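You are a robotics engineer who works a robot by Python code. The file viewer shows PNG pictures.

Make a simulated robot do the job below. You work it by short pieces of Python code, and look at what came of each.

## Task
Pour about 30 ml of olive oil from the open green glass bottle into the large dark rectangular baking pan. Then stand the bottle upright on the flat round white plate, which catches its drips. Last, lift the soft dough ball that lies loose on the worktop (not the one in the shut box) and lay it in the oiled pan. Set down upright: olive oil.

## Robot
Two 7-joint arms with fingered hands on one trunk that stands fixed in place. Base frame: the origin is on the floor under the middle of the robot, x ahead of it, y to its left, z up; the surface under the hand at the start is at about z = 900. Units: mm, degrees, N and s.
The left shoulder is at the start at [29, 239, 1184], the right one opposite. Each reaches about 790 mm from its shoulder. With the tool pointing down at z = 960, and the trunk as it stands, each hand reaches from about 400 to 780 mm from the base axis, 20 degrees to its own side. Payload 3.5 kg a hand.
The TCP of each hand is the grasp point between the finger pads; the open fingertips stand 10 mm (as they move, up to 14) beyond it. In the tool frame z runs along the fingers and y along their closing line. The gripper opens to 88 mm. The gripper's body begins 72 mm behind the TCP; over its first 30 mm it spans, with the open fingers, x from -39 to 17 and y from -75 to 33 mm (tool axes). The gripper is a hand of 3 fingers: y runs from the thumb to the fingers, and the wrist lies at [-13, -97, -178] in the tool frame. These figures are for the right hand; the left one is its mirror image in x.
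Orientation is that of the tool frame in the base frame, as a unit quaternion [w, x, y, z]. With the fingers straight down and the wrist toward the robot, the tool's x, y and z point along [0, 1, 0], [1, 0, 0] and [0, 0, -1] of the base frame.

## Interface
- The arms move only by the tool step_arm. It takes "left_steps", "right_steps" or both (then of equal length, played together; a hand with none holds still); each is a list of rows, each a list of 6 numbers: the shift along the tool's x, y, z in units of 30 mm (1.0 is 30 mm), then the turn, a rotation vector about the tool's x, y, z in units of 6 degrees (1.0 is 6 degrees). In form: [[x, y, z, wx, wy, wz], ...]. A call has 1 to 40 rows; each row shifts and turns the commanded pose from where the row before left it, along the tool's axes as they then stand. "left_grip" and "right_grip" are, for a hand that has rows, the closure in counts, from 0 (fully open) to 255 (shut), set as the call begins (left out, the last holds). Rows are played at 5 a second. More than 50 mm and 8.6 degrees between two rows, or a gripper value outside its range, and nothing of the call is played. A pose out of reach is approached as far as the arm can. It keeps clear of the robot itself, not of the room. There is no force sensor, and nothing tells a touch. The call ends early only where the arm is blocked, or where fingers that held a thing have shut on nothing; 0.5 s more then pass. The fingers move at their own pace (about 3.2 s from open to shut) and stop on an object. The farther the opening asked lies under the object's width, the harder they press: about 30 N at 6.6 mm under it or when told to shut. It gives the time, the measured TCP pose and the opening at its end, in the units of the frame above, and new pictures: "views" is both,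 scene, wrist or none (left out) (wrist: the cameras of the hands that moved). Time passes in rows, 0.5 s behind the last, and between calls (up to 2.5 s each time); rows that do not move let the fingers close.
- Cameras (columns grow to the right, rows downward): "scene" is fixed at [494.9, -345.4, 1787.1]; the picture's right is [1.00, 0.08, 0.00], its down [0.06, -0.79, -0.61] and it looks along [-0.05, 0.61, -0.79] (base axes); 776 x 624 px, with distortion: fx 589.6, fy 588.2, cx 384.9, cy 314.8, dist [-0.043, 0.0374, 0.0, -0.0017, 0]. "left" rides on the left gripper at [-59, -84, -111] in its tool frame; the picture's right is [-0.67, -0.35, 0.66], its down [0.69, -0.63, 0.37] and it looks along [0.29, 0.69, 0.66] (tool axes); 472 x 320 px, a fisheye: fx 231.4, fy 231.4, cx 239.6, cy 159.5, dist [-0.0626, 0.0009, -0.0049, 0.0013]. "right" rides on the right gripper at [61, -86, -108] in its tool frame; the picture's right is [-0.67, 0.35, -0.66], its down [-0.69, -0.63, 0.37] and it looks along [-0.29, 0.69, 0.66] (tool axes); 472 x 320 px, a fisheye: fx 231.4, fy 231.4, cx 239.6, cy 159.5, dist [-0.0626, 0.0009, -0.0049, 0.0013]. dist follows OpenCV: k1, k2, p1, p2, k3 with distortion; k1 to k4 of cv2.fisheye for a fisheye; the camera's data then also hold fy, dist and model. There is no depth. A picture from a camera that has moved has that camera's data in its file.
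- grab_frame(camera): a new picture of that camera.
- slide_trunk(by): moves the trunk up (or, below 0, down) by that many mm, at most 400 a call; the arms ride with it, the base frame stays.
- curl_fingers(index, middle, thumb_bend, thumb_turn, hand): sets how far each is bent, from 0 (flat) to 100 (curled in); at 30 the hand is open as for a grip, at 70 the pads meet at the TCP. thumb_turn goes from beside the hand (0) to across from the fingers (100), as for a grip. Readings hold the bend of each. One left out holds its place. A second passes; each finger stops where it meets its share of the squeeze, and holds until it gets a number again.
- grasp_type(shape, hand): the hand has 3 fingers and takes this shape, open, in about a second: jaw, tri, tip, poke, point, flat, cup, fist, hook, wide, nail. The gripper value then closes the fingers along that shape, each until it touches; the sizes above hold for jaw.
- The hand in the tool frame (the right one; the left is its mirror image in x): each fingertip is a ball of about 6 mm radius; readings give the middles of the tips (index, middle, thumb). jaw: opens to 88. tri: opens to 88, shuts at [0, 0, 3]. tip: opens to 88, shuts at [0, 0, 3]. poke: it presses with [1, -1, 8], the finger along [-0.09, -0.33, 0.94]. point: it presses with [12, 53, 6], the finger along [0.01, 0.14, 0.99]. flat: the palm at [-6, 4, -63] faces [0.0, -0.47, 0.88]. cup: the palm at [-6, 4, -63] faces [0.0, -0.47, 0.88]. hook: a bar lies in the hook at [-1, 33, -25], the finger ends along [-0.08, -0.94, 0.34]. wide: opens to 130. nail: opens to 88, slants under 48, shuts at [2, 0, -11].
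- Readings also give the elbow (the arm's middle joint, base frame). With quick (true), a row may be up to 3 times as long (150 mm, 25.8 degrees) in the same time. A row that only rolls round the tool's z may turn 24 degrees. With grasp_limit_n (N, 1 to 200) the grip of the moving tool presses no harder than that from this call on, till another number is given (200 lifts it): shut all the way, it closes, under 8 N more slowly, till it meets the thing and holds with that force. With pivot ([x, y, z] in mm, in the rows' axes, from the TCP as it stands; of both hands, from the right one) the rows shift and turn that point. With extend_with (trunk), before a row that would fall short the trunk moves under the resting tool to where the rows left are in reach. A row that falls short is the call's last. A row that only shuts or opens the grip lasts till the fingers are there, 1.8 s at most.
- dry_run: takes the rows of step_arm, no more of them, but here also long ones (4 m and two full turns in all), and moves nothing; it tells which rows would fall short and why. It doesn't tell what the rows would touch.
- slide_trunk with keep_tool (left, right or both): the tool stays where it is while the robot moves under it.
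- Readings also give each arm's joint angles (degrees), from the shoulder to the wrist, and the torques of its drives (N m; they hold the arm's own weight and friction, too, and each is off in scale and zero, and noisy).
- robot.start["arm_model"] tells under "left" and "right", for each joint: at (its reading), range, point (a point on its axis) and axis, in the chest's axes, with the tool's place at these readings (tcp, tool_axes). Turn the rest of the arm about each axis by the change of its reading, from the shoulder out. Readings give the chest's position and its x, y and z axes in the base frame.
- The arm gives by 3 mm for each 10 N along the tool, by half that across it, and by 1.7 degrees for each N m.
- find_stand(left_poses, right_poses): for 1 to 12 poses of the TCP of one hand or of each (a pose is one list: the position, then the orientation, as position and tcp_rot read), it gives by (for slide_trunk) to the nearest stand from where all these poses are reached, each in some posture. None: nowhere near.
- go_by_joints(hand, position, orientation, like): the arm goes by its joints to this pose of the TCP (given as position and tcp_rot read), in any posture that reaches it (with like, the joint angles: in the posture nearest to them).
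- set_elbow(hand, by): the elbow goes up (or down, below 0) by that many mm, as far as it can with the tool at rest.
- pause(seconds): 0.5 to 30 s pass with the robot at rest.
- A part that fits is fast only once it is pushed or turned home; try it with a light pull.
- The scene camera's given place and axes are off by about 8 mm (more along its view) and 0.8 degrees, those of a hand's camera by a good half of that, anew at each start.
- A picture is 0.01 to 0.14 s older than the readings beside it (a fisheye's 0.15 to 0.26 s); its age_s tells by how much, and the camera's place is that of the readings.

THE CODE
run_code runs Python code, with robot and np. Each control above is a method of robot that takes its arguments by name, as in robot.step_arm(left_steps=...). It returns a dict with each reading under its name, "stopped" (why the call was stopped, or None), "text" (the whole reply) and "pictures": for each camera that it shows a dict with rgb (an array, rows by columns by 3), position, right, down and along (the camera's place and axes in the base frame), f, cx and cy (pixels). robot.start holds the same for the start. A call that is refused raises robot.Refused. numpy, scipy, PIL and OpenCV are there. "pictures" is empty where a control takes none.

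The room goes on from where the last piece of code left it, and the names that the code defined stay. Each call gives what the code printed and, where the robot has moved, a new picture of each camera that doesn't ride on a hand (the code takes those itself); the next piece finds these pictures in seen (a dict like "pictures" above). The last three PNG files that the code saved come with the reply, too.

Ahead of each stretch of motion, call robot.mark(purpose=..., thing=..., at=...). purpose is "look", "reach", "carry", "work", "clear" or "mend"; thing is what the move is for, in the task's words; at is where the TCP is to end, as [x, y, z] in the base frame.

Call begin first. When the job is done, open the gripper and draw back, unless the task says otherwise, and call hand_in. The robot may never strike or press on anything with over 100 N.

Request:
begin()

```text
The code runs in /workdir/runs/start0.
t: 0.0
left_position: [277.4, 415.8, 1255.8]
left_tcp_rot: [0.001, 0.708, 0.706, 0.0]
left_grip_width: 87.6
left_shape: jaw
left_bend: [30.0, 30.0, 30.0, 97.0]
left_fingertips: [[-4.8, 48.8, 1.3], [9.8, 49.9, 3.3], [0.1, -50.7, 0.0]]
left_joint angles: [-40.8, 91.7, 97.2, 119.1, 148.4, -121.0, 69.3]
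left_joint torques: [0.98, 9.67, 5.95, -1.81, -0.16, 0.15, 0.05]
left_elbow: [-3.0, 535.5, 1240.5]
right_position: [404.3, 4.5, 1195.6]
right_tcp_rot: [-0.001, 0.707, 0.707, -0.001]
right_grip_width: 87.9
right_shape: jaw
right_bend: [30.0, 30.0, 30.0, 97.0]
right_fingertips: [[4.6, 48.7, 1.8], [-8.5, 50.3, 3.0], [0.8, -49.5, 1.1]]
right_joint angles: [132.5, 47.2, -84.5, 113.4, -118.5, 99.0, -115.2]
right_joint torques: [10.82, 2.59, 3.87, -4.08, -0.48, -0.27, 0.17]
right_elbow: [285.1, -295.9, 1401.0]
trunk travel left (down, up): [-257.0, 197.0]
chest position: [2.7, 2.0, 1181.8]
chest axes: [[0.9944, -0.0006, -0.1055], [0.0004, 1.0, -0.0015], [0.1055, 0.0014, 0.9944]]
at 0 s; pictures: scene
```

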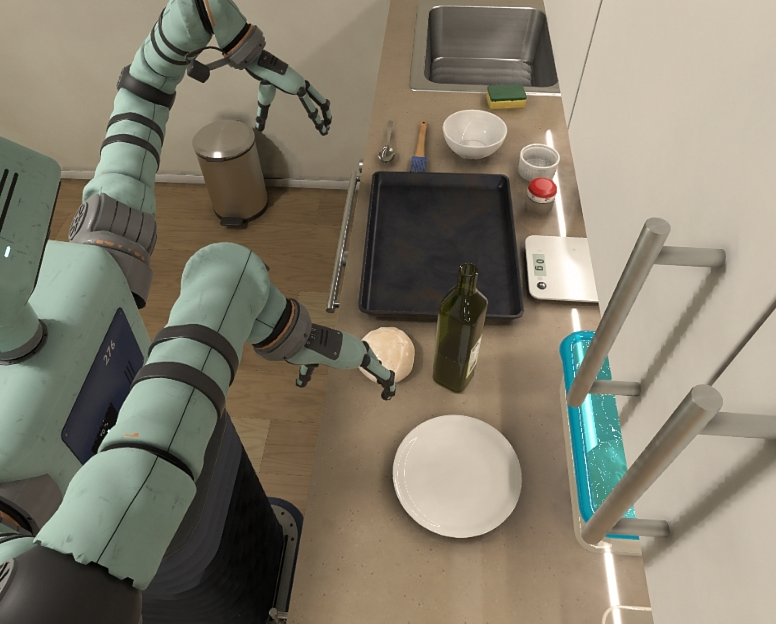

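```python
import pprint, cv2
from PIL import Image
s=robot.start
print({k:(v if k not in('pictures','text') else '...') for k,v in s.items()})
def save(p,name,scale=1,crop=None):
    im=p['rgb'] if isinstance(p,dict) else p
    if crop: im=im[crop[1]:crop[3],crop[0]:crop[2]]
    im=cv2.resize(im,None,fx=scale,fy=scale,interpolation=cv2.INTER_CUBIC)
    Image.fromarray(im).save(name)
P0={}
for c in ['scene','left','right']:
    r=robot.grab_frame(camera=c); P0[c]=r['pictures'][c]
    print({k:v for k,v in P0[c].items() if k!='rgb'})
save(P0['scene'],'s.png',3,(320,150,660,560))
save(P0['left'],'l.png',2.5);save(P0['right'],'r.png',2.5)
```

```text
{'stopped': None, 'text': '...', 't': 0.0, 'left_position': [277.4, 415.8, 1255.8], 'left_tcp_rot': [0.001, 0.708, 0.706, 0.0], 'left_grip_width': 87.6, 'left_shape': 'jaw', 'left_bend': [30.0, 30.0, 30.0, 97.0], 'left_fingertips': [[-4.8, 48.8, 1.3], [9.8, 49.9, 3.3], [0.1, -50.7, 0.0]], 'left_joint angles': [-40.8, 91.7, 97.2, 119.1, 148.4, -121.0, 69.3], 'left_joint torques': [0.98, 9.67, 5.95, -1.81, -0.16, 0.15, 0.05], 'left_elbow': [-3.0, 535.5, 1240.5], 'right_position': [404.3, 4.5, 1195.6], 'right_tcp_rot': [-0.001, 0.707, 0.707, -0.001], 'right_grip_width': 87.9, 'right_shape': 'jaw', 'right_bend': [30.0, 30.0, 30.0, 97.0], 'right_fingertips': [[4.6, 48.7, 1.8], [-8.5, 50.3, 3.0], [0.8, -49.5, 1.1]], 'right_joint angles': [132.5, 47.2, -84.5, 113.4, -118.5, 99.0, -115.2], 'right_joint torques': [10.82, 2.59, 3.87, -4.08, -0.48, -0.27, 0.17], 'right_elbow': [285.1, -295.9, 1401.0], 'trunk travel left (down, up)': [-257.0, 197.0], 'chest position': [2.7, 2.0, 1181.8], 'chest axes': [[0.9944, -0.0006, -0.1055], [0.0004, 1.0, -0.0015], [0.1055, 0.0014, 0.9944]], 'pictures': '...', 'arm_model': {'left': {'at': [-40.78, 91.74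, 97.24, 119.05, 148.44, -121.02, 69.34], 'range': [[-66.0, 170.0], [-23.0, 147.0], [-147.0, 147.0], [2.0, 144.0], [-164.0, 164.0], [-164.0, 164.0], [-172.0, 172.0]], 'point': [[37.9, 171.3, 1.3], [24.9, 237.2, 6.0], [9.2, 325.8, 14.4], [-12.3, 532.8, 58.6], [40.6, 515.2, 136.7], [146.7, 424.8, 272.2], [184.3, 424.9, 232.0]], 'axis': [[0.0006, -0.9549, -0.2969], [0.7582, 0.1941, -0.6225], [0.1743, -0.9803, -0.0933], [0.8314, 0.1973, -0.5195], [-0.5459, 0.4647, -0.6972], [-0.9336, -0.3043, -0.1893], [-0.6835, -0.0009, 0.73]], 'slides': [False, False, False, False, False, False, False], 'tcp': [262.0, 412.4, 105.7], 'tool_axes': [[0.0008, 1.0, 0.002], [0.9943, -0.001, 0.1065], [0.1065, 0.0019, -0.9943]]}, 'right': {'at': [132.45, 47.18, -84.47, 113.36, -118.53, 99.05, -115.17], 'range': [[-66.0, 170.0], [-23.0, 147.0], [-147.0, 147.0], [2.0, 144.0], [-164.0, 164.0], [-164.0, 164.0], [-172.0, 172.0]], 'point': [[38.0, -174.8, 0.8], [52.6, -232.3, 32.6], [110.3, -260.0, 96.4], [253.5, -297.2, 249.3], [276.0, -204.1, 255.4], [280.7, -12.2, 225.2], [318.2, -12.0, 185.0]], 'axis': [[-0.0003, -0.9558, 0.2941], [0.6762, -0.2169, -0.7041], [0.6379, -0.3058, 0.7068], [-0.7085, 0.1266, 0.6943], [0.0241, 0.9875, -0.1555], [-0.2315, 0.3704, -0.8995], [0.6826, 0.0022, -0.7308]], 'slides': [False, False, False, False, False, False, False], 'tcp': [395.8, 1.0, 58.6], 'tool_axes': [[-0.0005, 1.0, 0.0025], [0.9944, 0.0002, 0.1053], [0.1053, 0.0026, -0.9944]]}}}
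{'position': array([ 494.9, -345.4, 1787.1]), 'right': array([0.9969, 0.0789, 0.    ]), 'down': array([ 0.0624, -0.7878, -0.6128]), 'along': array([-0.0484,  0.6109, -0.7902]), 'f': 589.6, 'cx': 384.9, 'cy': 314.8, 'fy': 588.2, 'dist': array([-0.043 ,  0.0374,  0.    , -0.0017,  0.    ]), 'model': 'radial', 'age_s': 0.128}
{'position': array([ 191.2,  357.7, 1366.5]), 'right': array([-0.3507, -0.6701, -0.6542]), 'down': array([-0.6281,  0.6864, -0.3665]), 'along': array([ 0.6947,  0.2824, -0.6616]), 'f': 231.4, 'cx': 239.6, 'cy': 159.5, 'fy': 231.4, 'dist': array([-0.0626,  0.0009, -0.0049,  0.0013]), 'model': 'fisheye', 'age_s': 0.168}
{'position': array([ 318.3,   66.5, 1304.3]), 'right': array([ 0.3483, -0.6689,  0.6568]), 'down': array([-0.6308, -0.6855, -0.3637]), 'along': array([ 0.6935, -0.2876, -0.6606]), 'f': 231.4, 'cx': 239.6, 'cy': 159.5, 'fy': 231.4, 'dist': array([-0.0626,  0.0009, -0.0049,  0.0013]), 'model': 'fisheye', 'age_s': 0.244}
at 0 s; pictures: s.png, l.png, r.png
```

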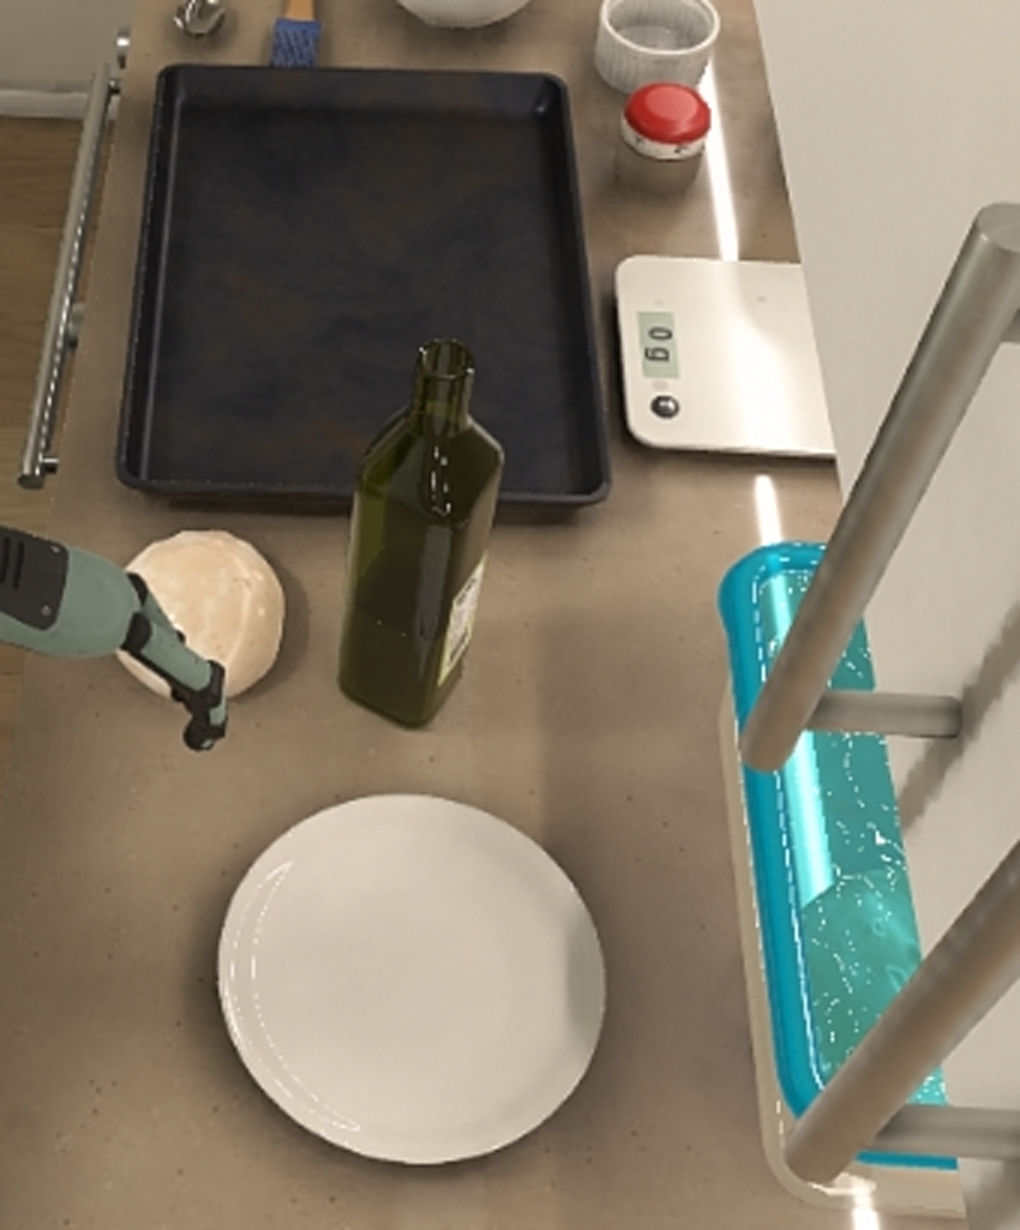

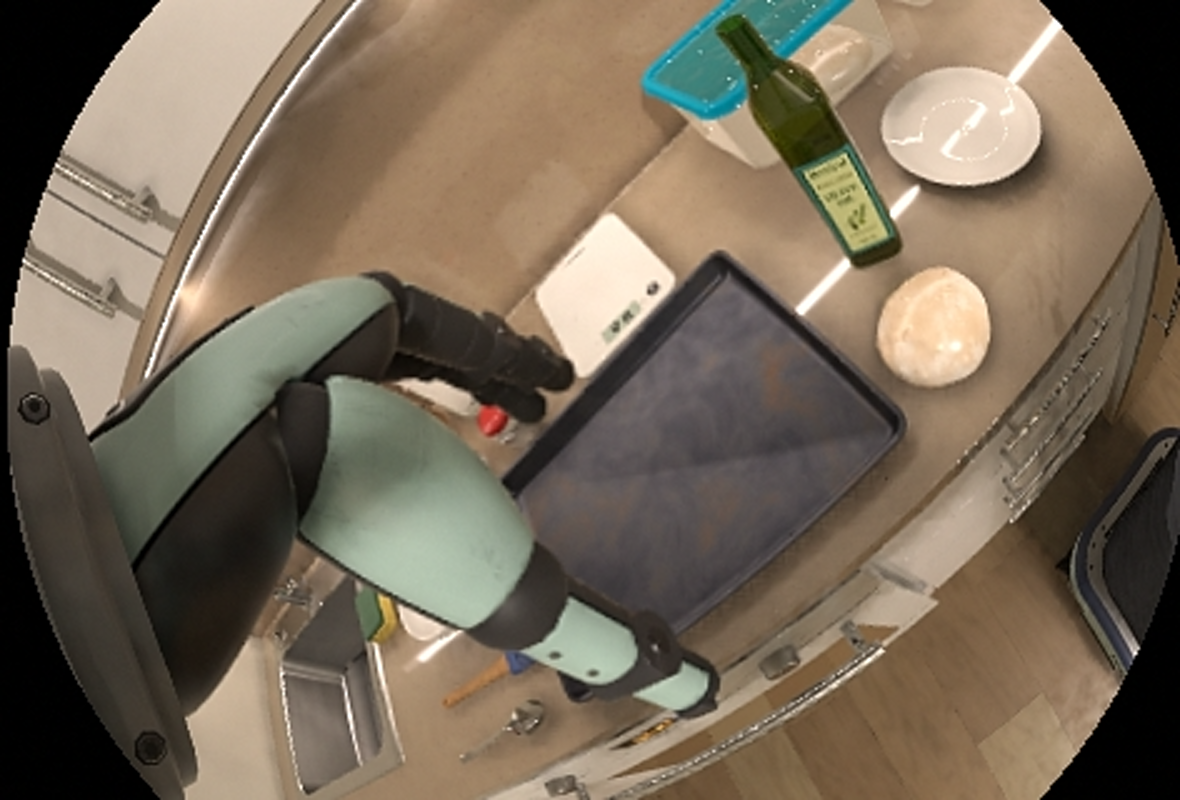

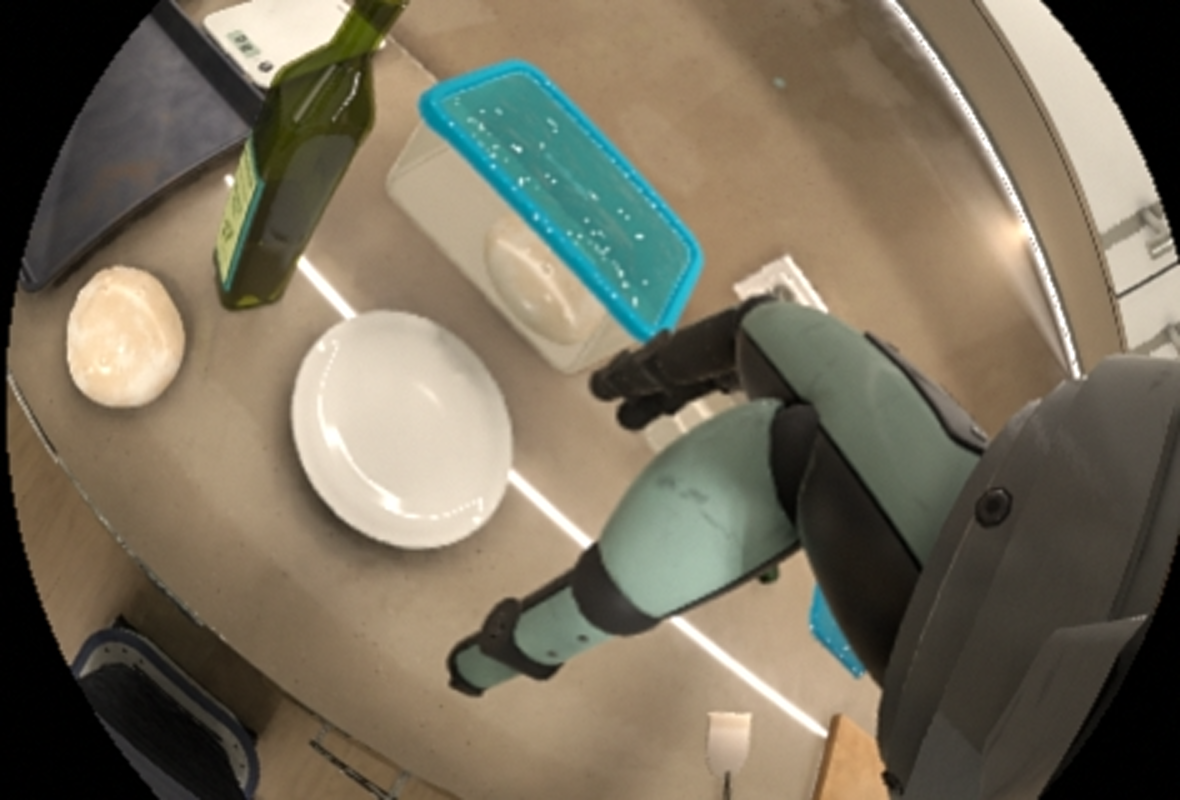

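```python
from scipy.spatial.transform import Rotation as Rot
from scipy.optimize import least_squares
np.set_printoptions(precision=2,suppress=True,linewidth=160)
def KK(p): return np.array([[p['f'],0,p['cx']],[0,p.get('fy',p['f']),p['cy']],[0,0,1.]])
def CR(p): return np.array([p['right'],p['down'],p['along']],float).T
def ray(p,uv):
    uv=np.array(uv,float).reshape(-1,1,2)
    if p['model']=='fisheye': n=cv2.fisheye.undistortPoints(uv,KK(p),np.array(p['dist'],float))
    else: n=cv2.undistortPoints(uv,KK(p),np.array(p['dist'],float))
    d=np.c_[n.reshape(-1,2),np.ones(len(n))]@CR(p).T
    d/=np.linalg.norm(d,axis=1)[:,None]
    return d[0] if len(d)==1 else d
def onz(p,uv,z):
    d=np.atleast_2d(ray(p,uv)); o=np.array(p['position']); X=o+d*((z-o[2])/d[:,2])[:,None]
    return X[0] if len(X)==1 else X
def proj(p,X):
    X=np.atleast_2d(np.array(X,float)); c=(X-p['position'])@CR(p)
    if p['model']=='fisheye':
        r=np.hypot(c[:,0],c[:,1]); th=np.arctan2(r,c[:,2]); k=p['dist']
        td=th*(1+k[0]*th**2+k[1]*th**4+k[2]*th**6+k[3]*th**8)
        uv=c[:,:2]/np.maximum(r,1e-9)[:,None]*td[:,None]*[p['f'],p['fy']]+[p['cx'],p['cy']]
    else:
        uv=cv2.projectPoints(c.reshape(-1,1,3),np.zeros(3),np.zeros(3),KK(p),np.array(p['dist'],float))[0].reshape(-1,2)
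    return uv[0] if len(uv)==1 else uv
def tri(obs):
    A=np.zeros((3,3));b=np.zeros(3)
    for p,uv in obs:
        d=ray(p,uv);M=np.eye(3)-np.outer(d,d);A+=M;b+=M@p['position']
    X=np.linalg.solve(A,b)
    return X,[proj(p,X)-uv for p,uv in obs]
def zoom(p,name,crop,scale,gam=1,lines=None,grid=20,ret=False):
    im=p['rgb'][crop[1]:crop[3],crop[0]:crop[2]].astype(float)
    im=(255*(im/255)**gam).astype(np.uint8)
    im=np.ascontiguousarray(cv2.resize(im,None,fx=scale,fy=scale,interpolation=cv2.INTER_CUBIC))
    if grid:
      for u in range((crop[0]//grid+1)*grid,crop[2],grid):
        x=int((u-crop[0]+.5)*scale); cv2.line(im,(x,0),(x,8),(255,0,0),1); cv2.putText(im,str(u),(x-14,20),0,.4,(255,0,0),1)
        for v in range((crop[1]//grid+1)*grid,crop[3],grid):
            y=int((v-crop[1]+.5)*scale); cv2.circle(im,(x,y),1,(255,0,0),-1)
      for v in range((crop[1]//grid+1)*grid,crop[3],grid):
        y=int((v-crop[1]+.5)*scale); cv2.line(im,(0,y),(8,y),(255,0,0),1); cv2.putText(im,str(v),(10,y+4),0,.4,(255,0,0),1)
    for L in lines or []:
        uv=(np.atleast_2d(proj(p,L))-crop[:2]+.5)*scale
        if len(uv)==1: cv2.circle(im,tuple(int(v) for v in uv[0]),3,(255,0,255),1)
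        else: cv2.polylines(im,[uv.round().astype(np.int32)],False,(0,255,255),1,cv2.LINE_AA)
    if ret: return im
    Image.fromarray(im).save(name)
zoom(P0['scene'],'s.png',(410,250,520,405),7,.6,grid=10)
zoom(P0['left'],'l.png',(270,0,410,160),7,.7,grid=10)
zoom(P0['right'],'r.png',(20,0,180,170),7,.7,grid=10)
```

```text
at 0 s; pictures: s.png, l.png, r.png
```

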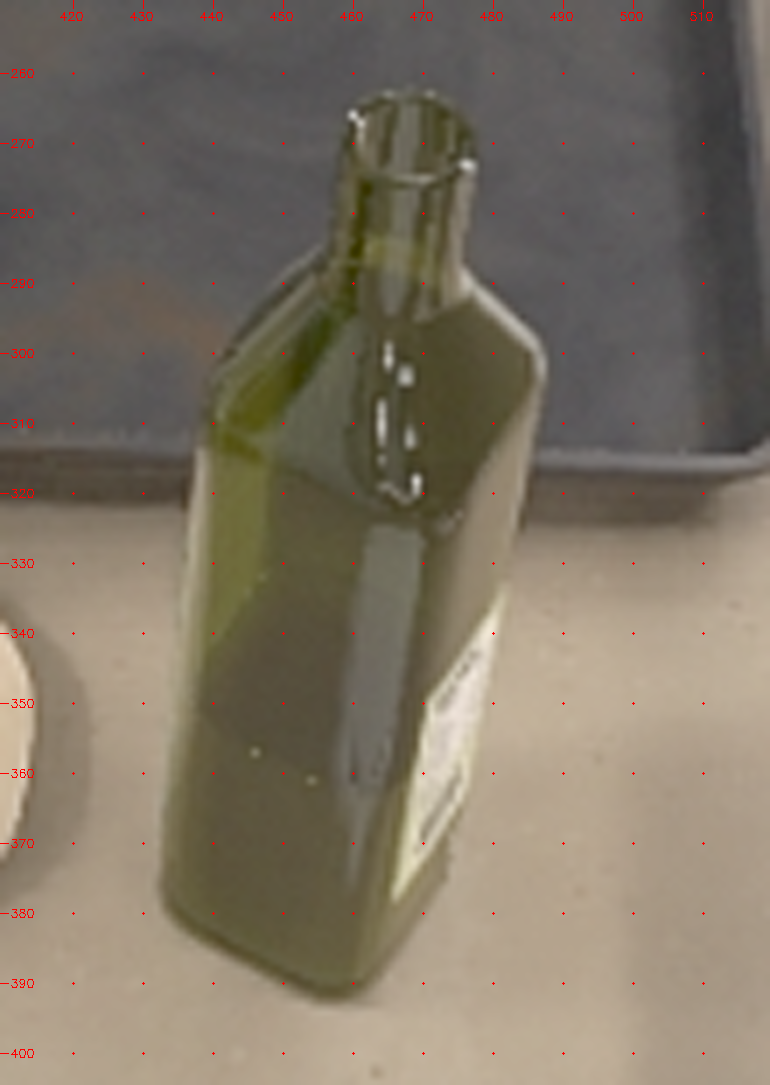

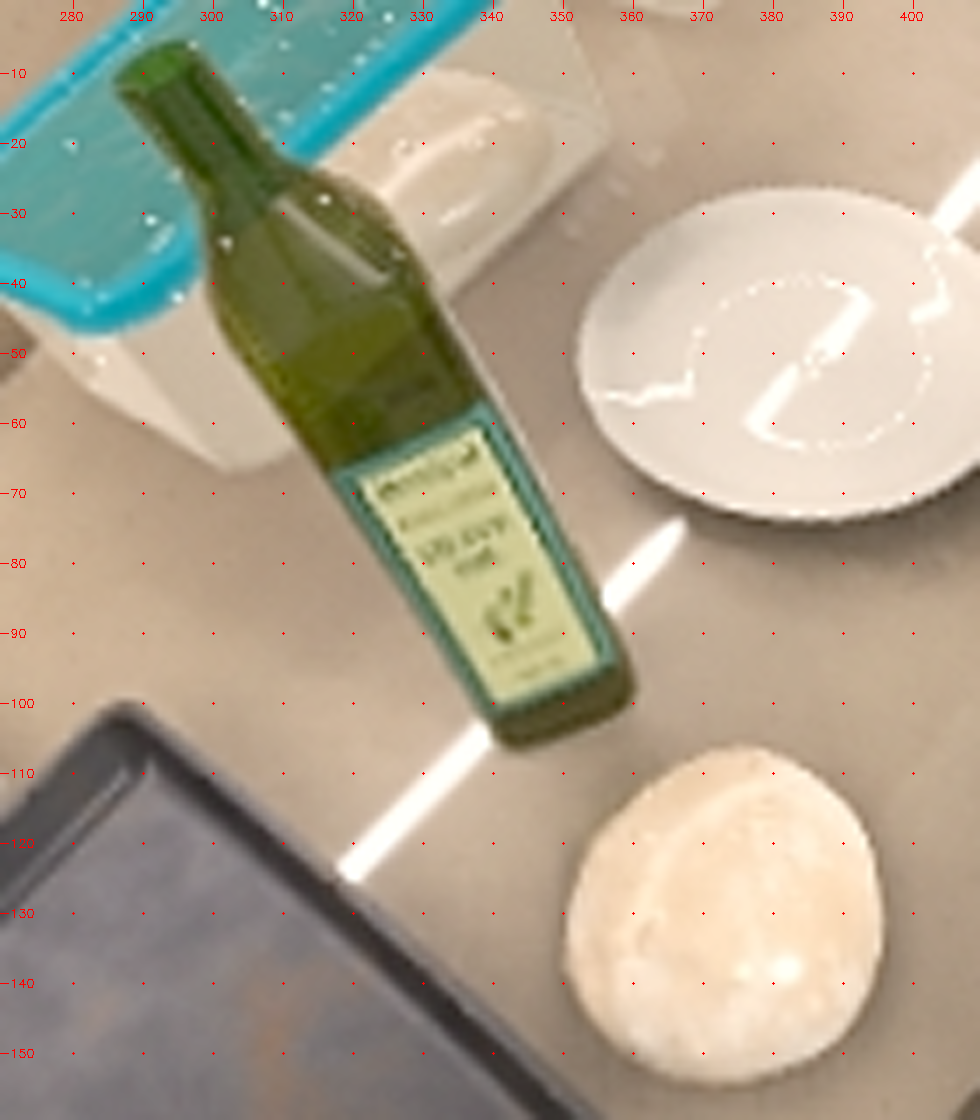

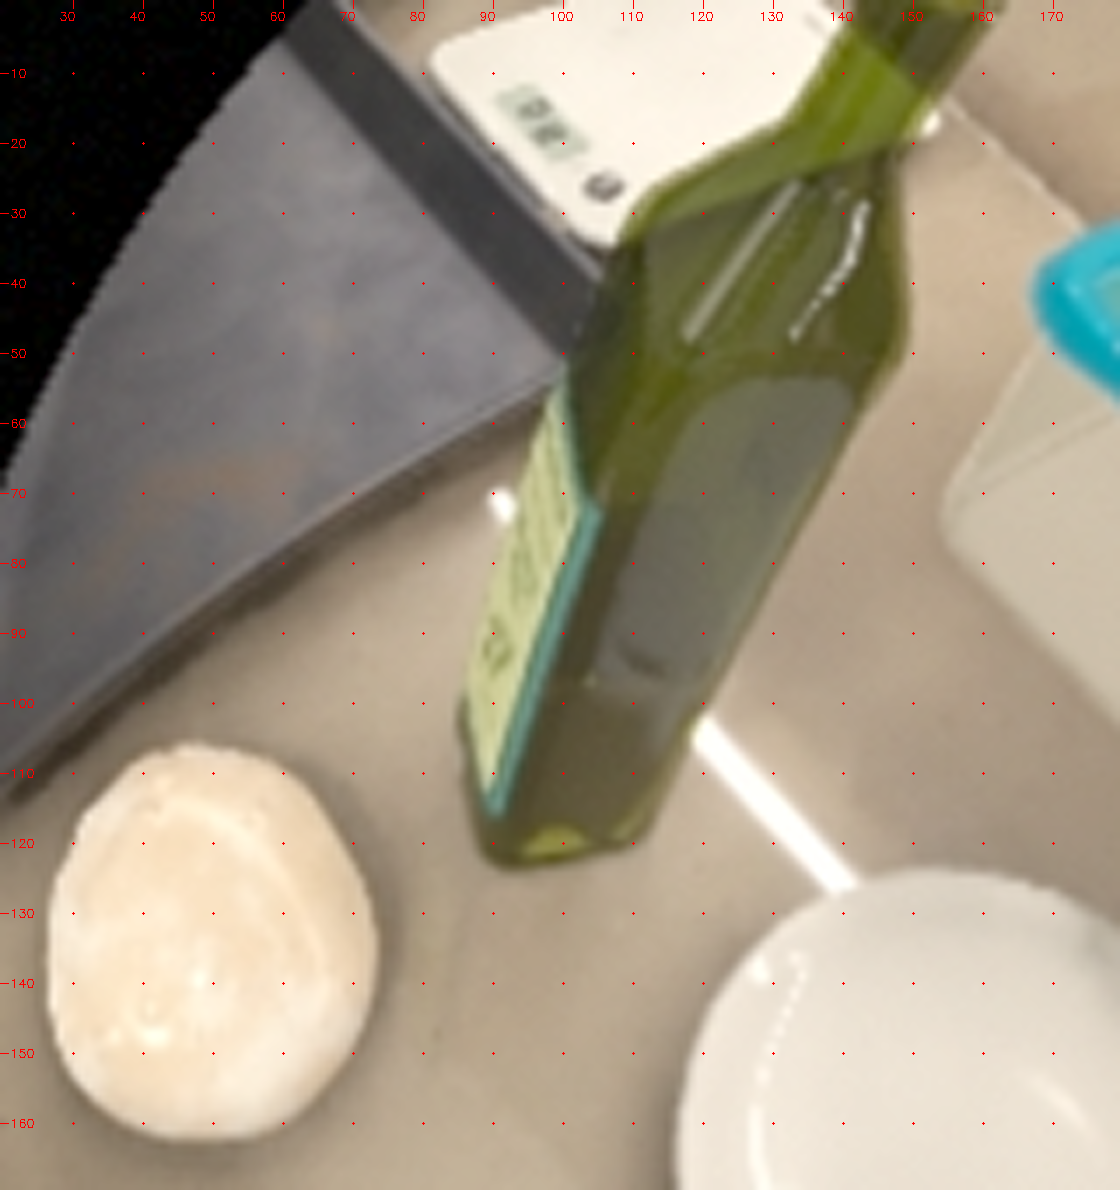

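```python
S,L,R=P0['scene'],P0['left'],P0['right']
print('mouth',tri([(S,(468,269)),(L,(292,9.5))]))
print('scale button',tri([(S,(541.3,285)),(L,(261,115.3)),(R,(105.7,26.2))]))
print('dough',tri([(S,(386.5,355)),(L,(373,130.5)),(R,(49.5,134.5))]))
print('plate',tri([(S,(457,475.5)),(L,(384.5,50)),(R,(160.5,171.5))]))
print('label top near', tri([(L,(338.8,56.8)),(R,(105.3,72.3))]))
print('label bot near', tri([(L,(357.7,93.3)),(R,(90.8,116.5))]))
print('label top far', tri([(L,(317,67)),(R,(100,52))]))
print('pan corner near', tri([(S,(361,311)),(L,(362,168)),(R,(12,116))]))
print('pan rim', onz(S,[(359,313),(524,318),(509,174),(372,170)],930))
print('bottle base', onz(S,[(432,380),(459,394),(474,372)],900))
print('counter edge', onz(S,[(290,610),(330,370),(385,50)],900))
zoom(P0['scene'],'s.png',(340,290,550,550),4,.8,grid=10)
zoom(P0['left'],'l.png',(180,10,430,270),4,.7,grid=10)
zoom(P0['right'],'r.png',(0,0,290,230),4,.7,grid=10)
```

```text
mouth (array([ 563.47,  204.74, 1184.61]), [array([-1.78,  2.29]), array([-2.18, -0.3 ])])
scale button (array([733.73, 423.37, 912.14]), [array([-3.8 ,  1.99]), array([-0.81,  1.96]), array([ 3.57, -1.65])])
dough (array([439.03, 243.21, 900.61]), [array([-6.74,  1.88]), array([-2.42,  0.77]), array([ 3.4 , -2.61])])
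plate (array([566.18,  23.67, 903.81]), [array([-8.24,  1.69]), array([-1.53,  2.35]), array([ 5.88, -2.77])])
label top near (array([ 506.47,  198.92, 1063.48]), [array([1.51, 1.02]), array([ 1.45, -2.16])])
label bot near (array([506.41, 199.64, 941.77]), [array([0.86, 0.54]), array([ 0.64, -1.21])])
label top far (array([ 531.19,  242.85, 1059.11]), [array([2.73, 1.83]), array([ 2.5, -3.6])])
pan corner near (array([385.17, 325.2 , 923.13]), [array([-6.44,  0.74]), array([-2.63,  0.52]), array([ 3.37, -1.83])])
pan rim [[394.46 317.65 930.  ]
 [697.91 329.96 930.  ]
 [691.7  744.06 930.  ]
 [380.13 732.5  930.  ]]
bottle base [[534.47 202.24 900.  ]
 [581.89 177.56 900.  ]
 [608.32 224.6  900.  ]]
counter edge [[ 351.26 -184.72  900.  ]
 [ 353.24  208.78  900.  ]
 [ 363.   1331.1   900.  ]]
at 0 s; pictures: s.png, l.png, r.png
```

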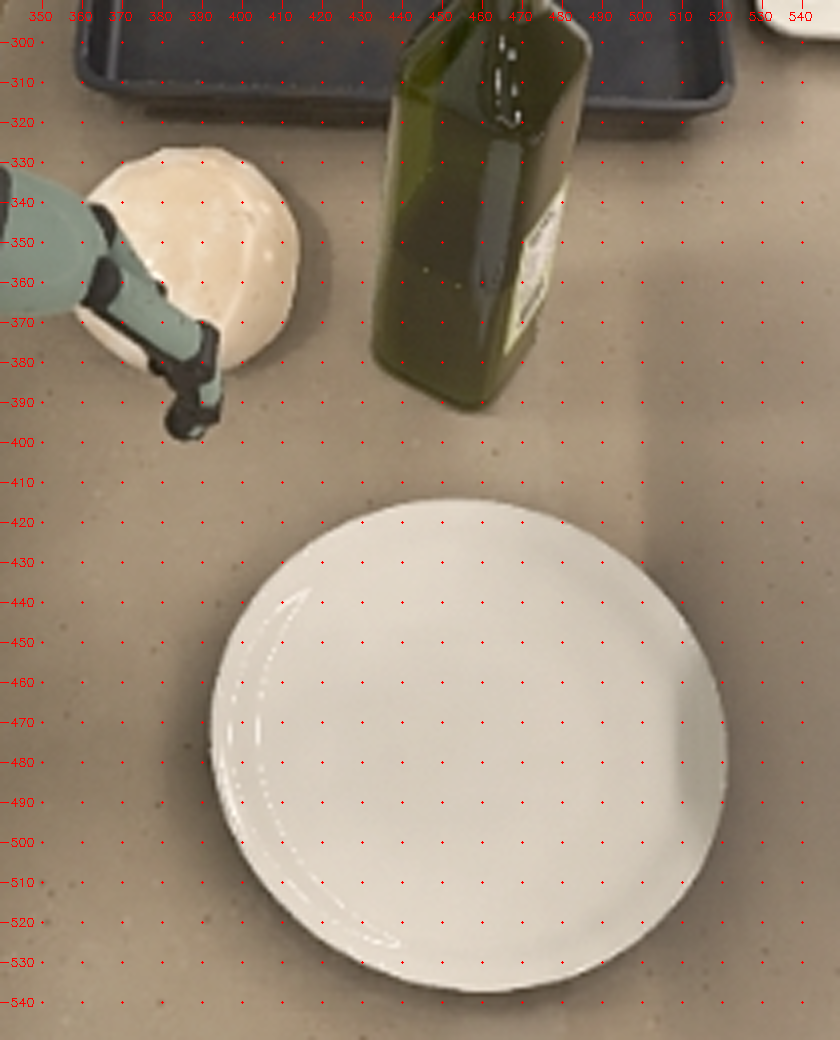

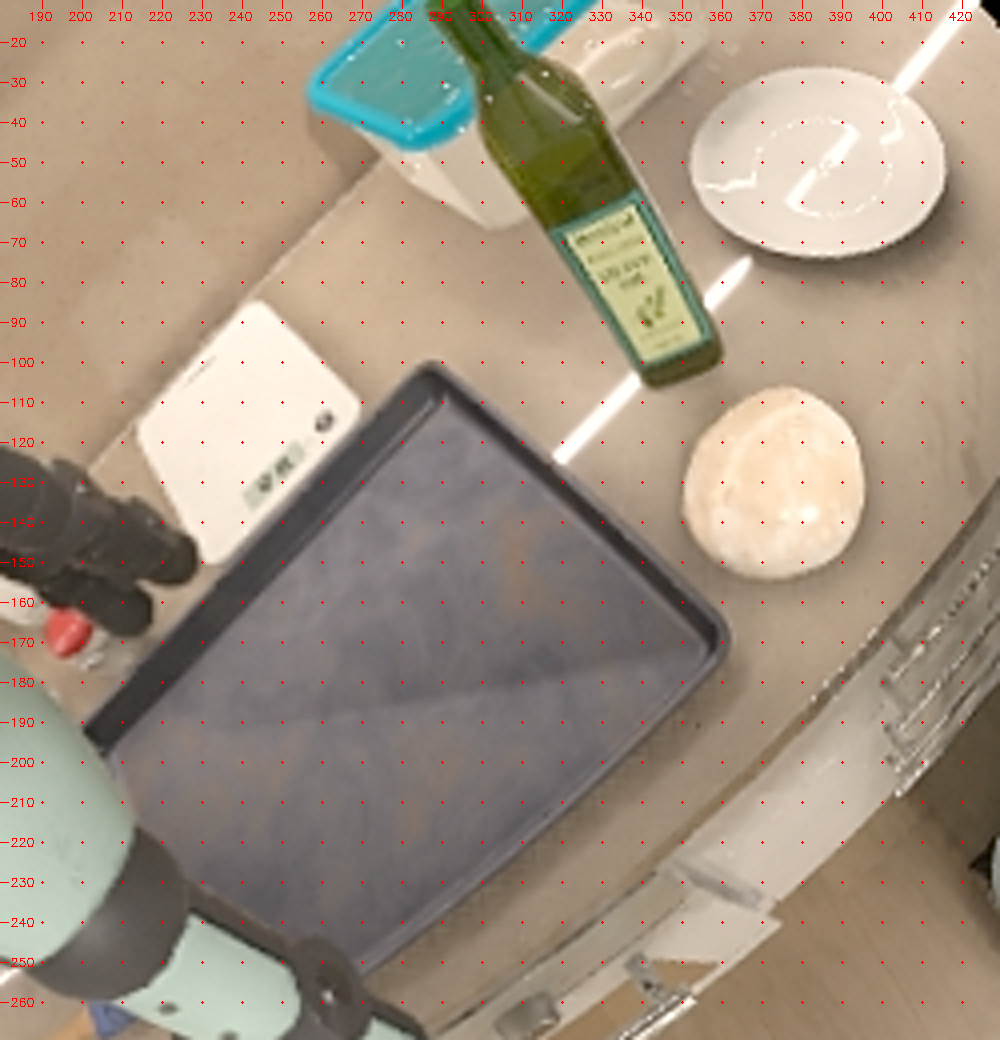

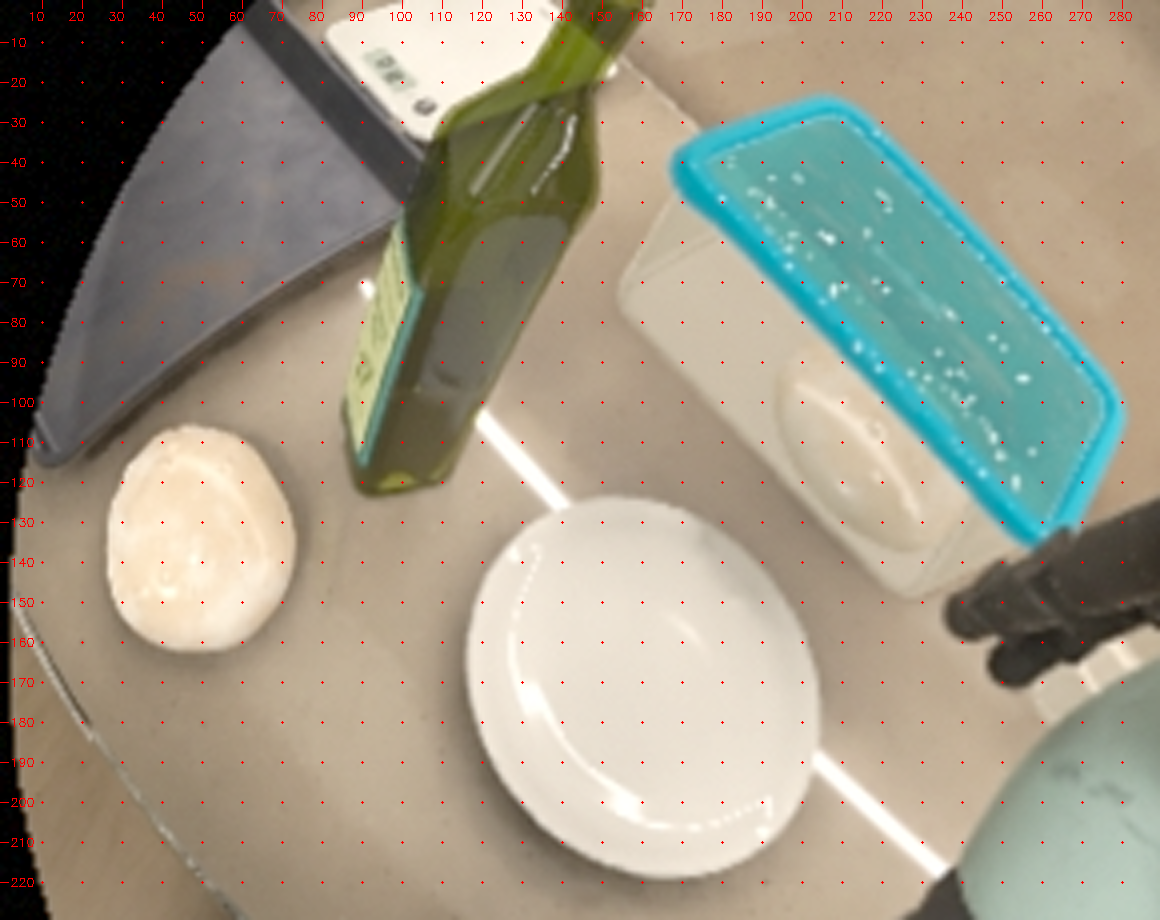

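```python
def q2R(q): return Rot.from_quat([q[1],q[2],q[3],q[0]]).as_matrix()
def R2q(M):
    q=Rot.from_matrix(M).as_quat(); return [float(q[3]),float(q[0]),float(q[1]),float(q[2])]
def pose(r,h): return np.array(r[h+'_position'],float), q2R(r[h+'_tcp_rot'])
def tips(r,h):
    p,M=pose(r,h); return p+np.array(r[h+'_fingertips'])@M.T
tl,tr=tips(s,'left'),tips(s,'right')
print(proj(S,tl),proj(S,tr),proj(L,tl),proj(R,tr))
a=zoom(S,'',(245,85,345,150),9,.7,list(tl),10,True); b=zoom(S,'',(290,345,400,410),9,.7,list(tr),10,True)
Image.fromarray(np.vstack([np.pad(a,((0,0),(0,90),(0,0))),b])).save('s.png')
zoom(L,'l.png',(180,120,310,300),6,.6,list(tl),10)
zoom(R,'r.png',(160,120,290,300),6,.6,list(tr),10)
```

```text
[[313.26 130.7 ]
 [315.59 126.24]
 [249.34 125.18]] [[373.05 384.72]
 [373.41 395.08]
 [289.15 381.33]] [[227.29 150.31]
 [216.92 162.87]
 [277.78 265.97]] [[255.55 152.71]
 [265.43 163.2 ]
 [206.25 266.23]]
at 0 s; pictures: s.png, l.png, r.png
```

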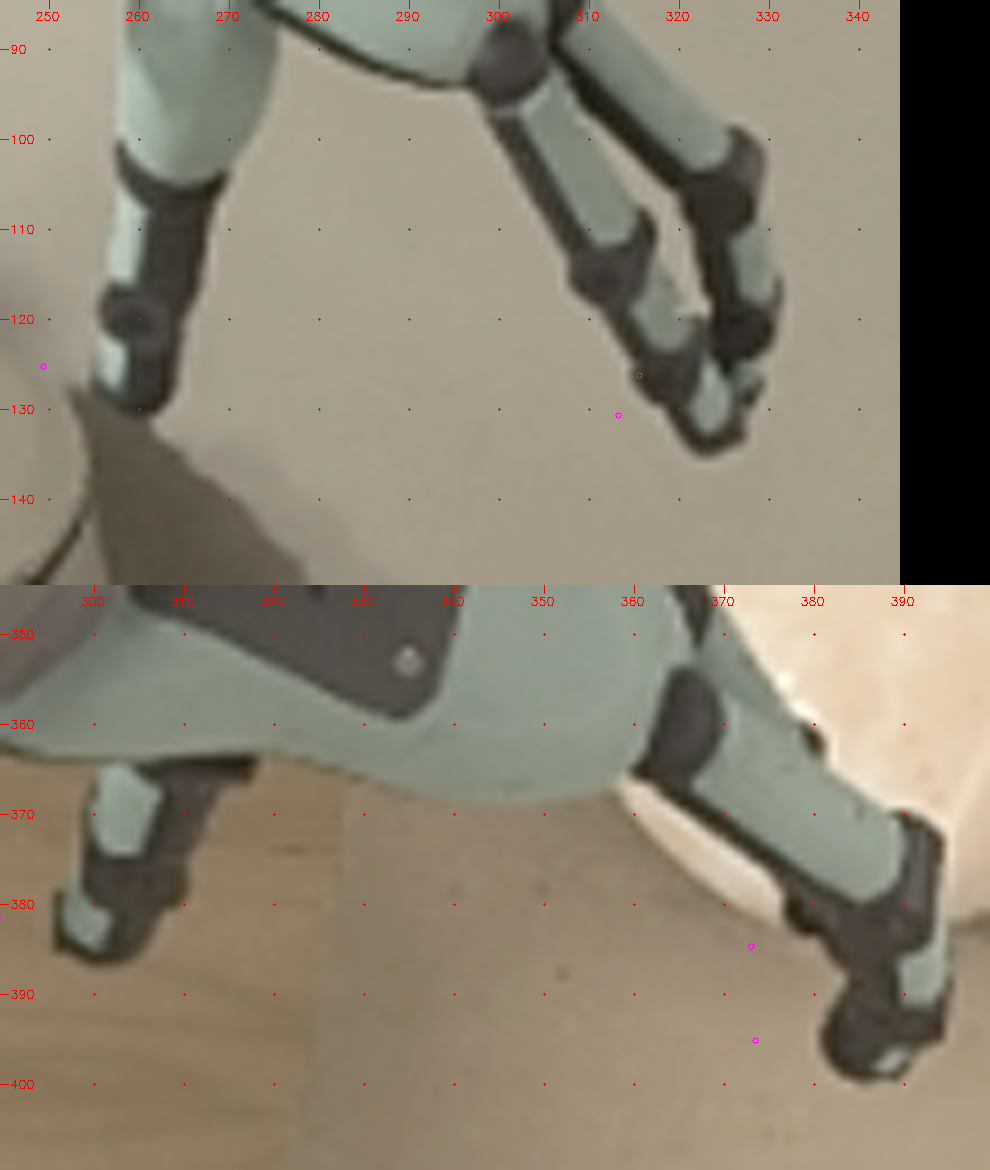

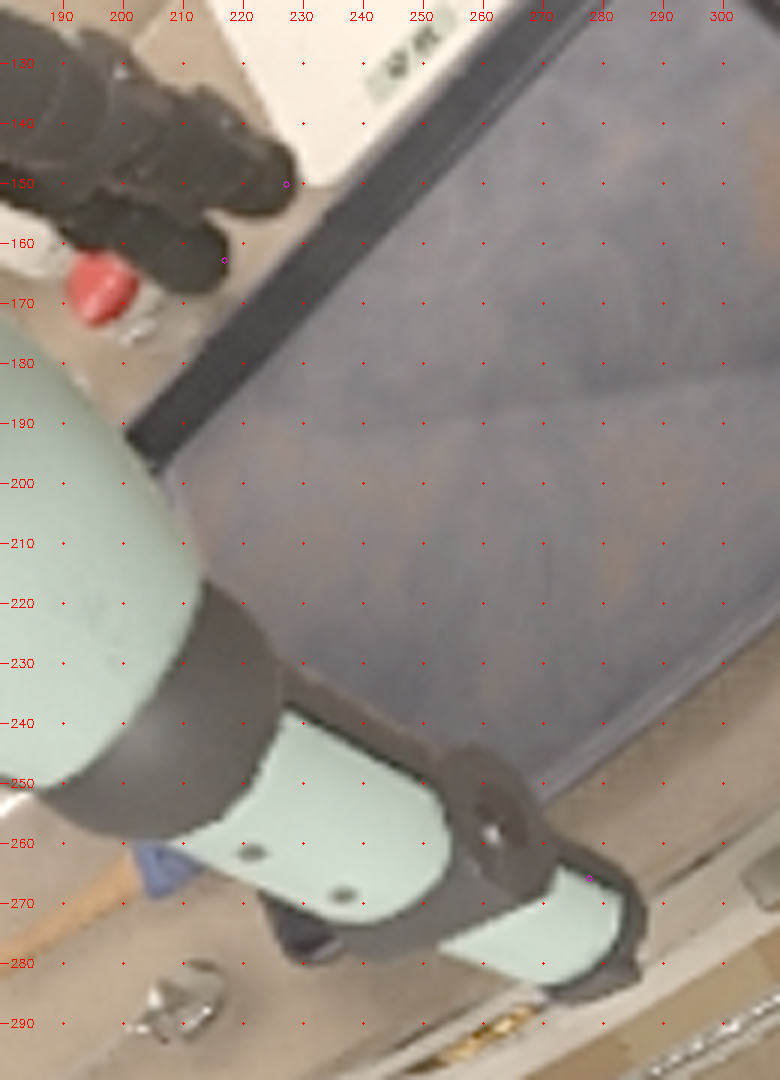

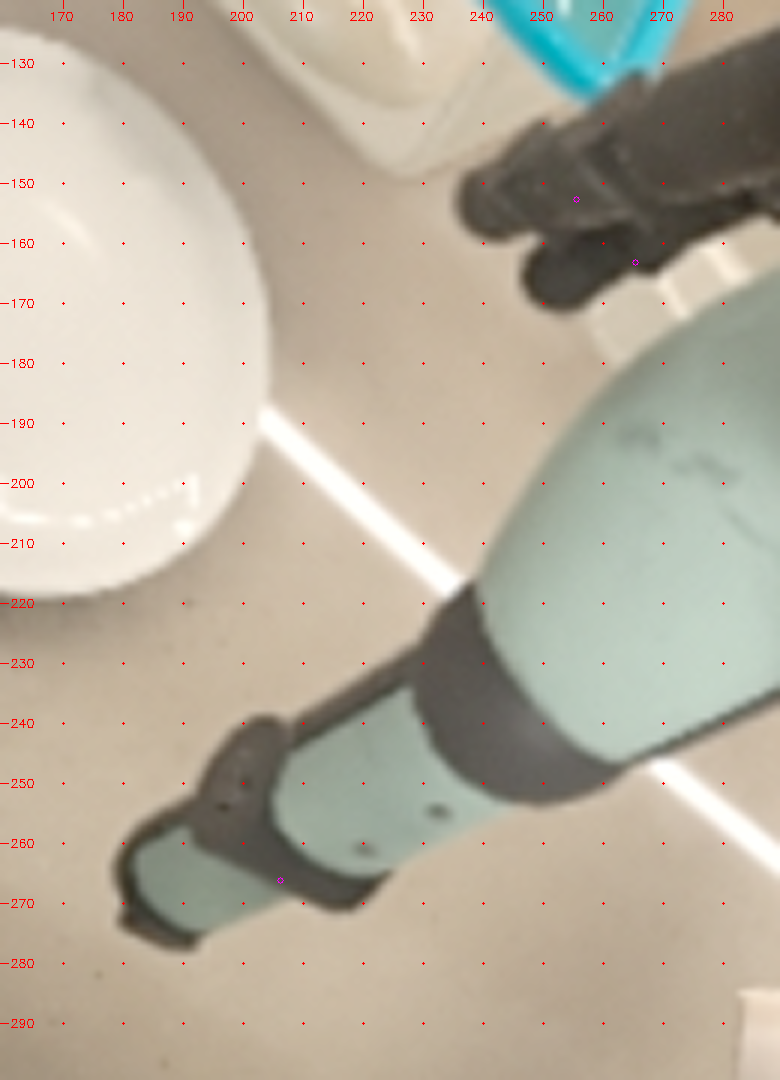

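```python
for c in P0: P0[c]['cam']=c
CAL={c:np.zeros(6) for c in P0}
def cal(p,C=None):
    C=C or CAL; x=C[p['cam']]; M=CR(p); U,_,Vt=np.linalg.svd(M); M=U@Vt
    q=dict(p); q['position']=p['position']+M@x[:3]
    M2=M@Rot.from_rotvec(np.radians(x[3:])).as_matrix()
    q['right'],q['down'],q['along']=M2.T; return q
tipR=np.array([[4.8,48.9,1.8],[-9,50.1,3],[0.3,-50,0.8]]); tipL=tipR*[-1,1,1]
pl,Ml=pose(s,'left');pr,Mr=pose(s,'right')
tl=pl+tipL@Ml.T; tr=pr+tipR@Mr.T
known=[(S,tl[0],(323.3,131.3),.7),(S,tl[2],(260,127.3),.7),(S,tr[1],(386,394.8),.7),(S,tr[2],(301.3,381.7),.7),
 (L,tl[0],(222.3,149),1),(L,tl[1],(211,161.8),1),(L,tl[2],(275,270),3),(R,tr[0],(242.3,153),1),(R,tr[1],(253,164.5),1),(R,tr[2],(190.5,264.5),3)]
match={'mouth':[(S,(468,269),.7),(L,(292,9.5),.7)],
'button':[(S,(541.3,285),.7),(L,(260.7,115),.7),(R,(105.7,26.2),.7)],
'lab1':[(L,(338.8,56.8),1),(R,(105.3,72.3),1)],
'lab2':[(L,(357.7,93.3),1),(R,(90.8,116.5),1)],
'lab3':[(L,(317,67),1),(R,(100,52),2)],
'dough':[(S,(386.5,355),2),(L,(373,130.5),2),(R,(49.5,134.5),2)],
'panc':[(S,(360.5,310.5),1),(L,(362.3,169),1),(R,(12.5,116),1.5)],
'panc2':[(S,(521.5,315.5),1),(L,(287.5,99.7),1)],
'scalec':[(S,(526.8,236.5),1),(L,(232.5,150.5),1),(R,(81.5,7.5),1)],
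'disp':[(S,(539.3,264.5),1),(L,(248,128.7),1),(R,(96.8,17.2),1)],
}
# plate rim edge points
def edgepts(p,c,rmin,rmax,n=36,ch=None):
    from scipy.ndimage import map_coordinates,gaussian_filter
    g=gaussian_filter(p['rgb'].astype(float)[...,2] if ch is None else ch,0.6);out=[]
    for a in np.linspace(0,2*np.pi,n,endpoint=False):
        r=np.arange(rmin,rmax,.1);u=c[0]+r*np.cos(a);v=c[1]+r*np.sin(a)
        f=map_coordinates(g,[v,u],order=3);i=np.argmin(np.gradient(f));out.append((u[i],v[i]))
    return np.array(out)
plate_e=[(S,edgepts(S,(457,475.5),55,72)),(L,edgepts(L,(384.3,50),21,34)),(R,edgepts(R,(160.5,171.5),40,53))]
def ba(extra=None):
    names=list(match); X0=[tri([(cal(p),uv) for p,uv,_ in match[n]])[0] for n in names]
    x0=np.r_[CAL['scene'],CAL['left'],CAL['right'],560,20,920,100,np.ravel(X0)]
    def f(x):
        C={'scene':x[:6],'left':x[6:12],'right':x[12:18]}
        r=list(x[:6]/[6,6,10,.7,.7,.7])+list(x[6:12]/[4,4,6,.45,.45,.45])+list(x[12:18]/[4,4,6,.45,.45,.45])
        cc={}
        def g(p):
            if id(p) not in cc: cc[id(p)]=cal(p,C)
            return cc[id(p)]
        for p,X,uv,sg in known: r+=list((proj(g(p),X)-uv)/sg)
        for i,n in enumerate(names):
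            for p,uv,sg in match[n]: r+=list((proj(g(p),x[22+3*i:25+3*i])-uv)/sg)
        for p,E in plate_e:
            Q=onz(g(p),E,x[20]); r+=list((np.linalg.norm(Q[:,:2]-x[18:20],axis=1)-x[21])/2.)
        return np.array(r)
    o=least_squares(f,x0,loss='soft_l1',f_scale=1.5); x=o.x
    CAL.update({'scene':x[:6],'left':x[6:12],'right':x[12:18]})
    sd=np.sqrt(np.diag(np.linalg.inv(o.jac.T@o.jac)))
    print(CAL);print('plate',x[18:22],sd[18:22])
    for i,n in enumerate(names): print(n,x[22+3*i:25+3*i],sd[22+3*i:25+3*i])
    print(o.fun)
ba()
```

```text
{'scene': array([-5.13,  1.36,  0.12,  0.07, -0.75,  0.4 ]), 'left': array([ 3.32,  0.47,  8.88, -0.03,  0.13, -0.04]), 'right': array([ 9.73, -0.15, -4.42,  0.1 ,  0.15, -0.17])}
plate [557.72  23.54 922.31  99.33] [1.94 1.32 2.25 0.47]
mouth [ 550.71  209.14 1181.29] [1.25 1.49 1.59]
button [717.6  414.37 923.79] [3.23 2.75 3.71]
lab1 [ 514.14  199.62 1057.37] [3.08 1.76 3.3 ]
lab2 [514.11 199.38 932.51] [3.62 2.05 5.  ]
lab3 [ 538.06  244.22 1055.22] [5.28 2.38 5.03]
dough [431.64 240.99 907.05] [3.1  3.4  6.08]
panc [377.38 322.5  929.93] [2.01 2.02 3.55]
panc2 [672.67 329.07 932.4 ] [3.17 2.84 4.14]
scalec [699.44 547.23 922.42] [3.84 4.42 4.92]
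disp [718.8  470.33 921.5 ] [3.74 3.73 4.56]
[-0.85  0.23  0.01  0.09 -1.07  0.57  0.83  0.12  1.48 -0.06  0.3  -0.08  2.43 -0.04 -0.74  0.23  0.34 -0.37 -0.04  0.33 -0.09 -0.35 -0.1   0.27  0.05 -0.18
 -0.13  0.29  0.38 -0.49 -0.22  0.39  0.21  0.17 -0.03 -0.16 -0.06 -0.31 -0.09  0.12 -0.19 -0.01  0.04 -0.1   0.22  0.09  0.09 -0.03 -0.32 -0.19 -0.15  0.23
 -0.09 -0.04 -0.04  0.07  0.46  0.3   0.5  -0.78 -0.05  0.3   0.08 -0.05 -0.23 -0.34  0.06  0.02 -0.14 -0.1  -0.31  0.18 -0.18  0.23 -0.45 -0.06  0.28 -0.07
  0.54 -0.08 -0.53 -0.42  0.11 -0.03  0.26 -0.01 -0.15 -0.18 -0.27 -0.31 -0.21 -0.02 -0.23 -0.02 -0.03  0.01 -0.04  0.32  0.1   0.06  0.12  0.27  0.16  0.21
  0.17  0.11 -0.27 -0.02 -0.24 -0.33 -0.23 -0.31 -0.15 -0.01  0.08 -0.06  0.16  0.22  0.21  0.3   0.16  0.11  0.03 -0.15 -0.47  0.17 -0.23  0.13 -0.05  0.14
  0.17  0.04 -0.16 -0.28 -0.13 -0.23 -0.07 -0.12  0.01  0.08  0.31  0.45  0.18  0.2  -0.54 -0.38  0.11 -0.15 -0.02  0.43 -0.15 -0.46  0.05 -0.46 -0.16 -0.05
 10.56  0.11  0.02 -0.22 -0.22 -0.71  2.11 -0.37 -0.23 -0.13  0.16  0.05  0.08  0.07 -0.18  0.04  0.14  0.25  0.13  0.15  0.03 -0.22 -0.08 -0.16 -0.38 -0.17
 -0.06 -0.04  0.04  0.35  0.58  0.37  0.4  -0.1   0.04 -0.12 -0.07 -0.44 -0.04 -0.19]
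at 0 s; pictures: none, as the robot has not moved
```

```python
Sc,Lc,Rc=cal(S),cal(L),cal(R)
def ring(a,rc,n=8):
    pts=[]
    for k in range(4):
        c=np.array([[1,1],[-1,1],[-1,-1],[1,-1]][k])*(a-rc)
        for t in np.linspace(0,np.pi/2,n)+k*np.pi/2: pts.append(c+rc*np.array([np.cos(t),np.sin(t)]))
    return np.array(pts+[pts[0]])
def Rz(a): return Rot.from_euler('z',a,degrees=True).as_matrix()
def blines(b,M,prof):
    rs=[np.c_[ring(a,rc),np.full(33,z)]@M.T+b for z,a,rc in prof]
    return rs
# silhouettes
sil=[(Sc,[(432.5,376),(434,381.5),(440,385.7),(448,389.7),(456,392.5),(462,391),(468,383.5),(473.5,374),(480,344),(485,319),(487.3,303),(434,355),(436,330),(438.3,311)]),
(Lc,[(300,43),(308,55.5),(317,68),(328,85),(339.5,103),(343,107),(350,105.3),(358,101),(360.2,97),(356,85.5),(348,70),(340,55),(332,41)]),
(Rc,[(108.5,33),(100,51),(93.5,71),(88,90),(85,102),(86.3,113),(89,121.5),(93,123.7),(102,122.5),(110,120.3),(114,115),(120,101),(131,80),(141,61),(148.8,49)])]
from scipy.spatial import ConvexHull
def hd(uv,pts):
    h=ConvexHull(uv); return (np.array(pts)@h.equations[:,:2].T+h.equations[:,2]).max(1)
def f(x):
    X=np.vstack(blines(np.array([x[0],x[1],0]),Rz(x[2]),[(x[5],x[3],x[4]),(x[6],x[3],x[4])]))
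    return np.r_[np.concatenate([hd(proj(p,X),pts) for p,pts in sil]),(x[5]-901)/3]
o=least_squares(f,[550,209,-28,29,8,900,1100],loss='soft_l1');print(o.x,o.fun);bx=o.x
prof=[(bx[5],bx[3],bx[4]),(bx[6],bx[3],bx[4]),(1140,13.5,13.5),(1181,13.5,13.5),(995,bx[3]-3,bx[4]-2)]
ls=blines(np.array([bx[0],bx[1],0]),Rz(bx[2]),prof)
zoom(Sc,'s.png',(410,250,520,405),7,.6,ls,grid=10)
zoom(Lc,'l.png',(270,0,410,160),7,.7,ls,grid=10)
zoom(Rc,'r.png',(20,0,180,170),7,.7,ls,grid=10)
```

```text
[ 550.84  209.49  -25.72   30.86   16.44  907.1  1100.23] [-0.12  0.07  0.3   0.45  0.2  -0.19  0.03  0.37  1.01  1.14  0.61  0.33  0.65  0.12 -0.3  -1.2  -1.64 -1.22 -0.65  0.18  0.26 -0.21 -0.61  0.07  0.35  0.38
 -0.06 -0.61  1.77  1.62  0.83 -0.11 -0.79 -0.71 -0.67 -0.24 -0.13  0.04 -1.2  -1.29 -1.32  0.28  2.03]
at 0 s; pictures: s.png, l.png, r.png
```

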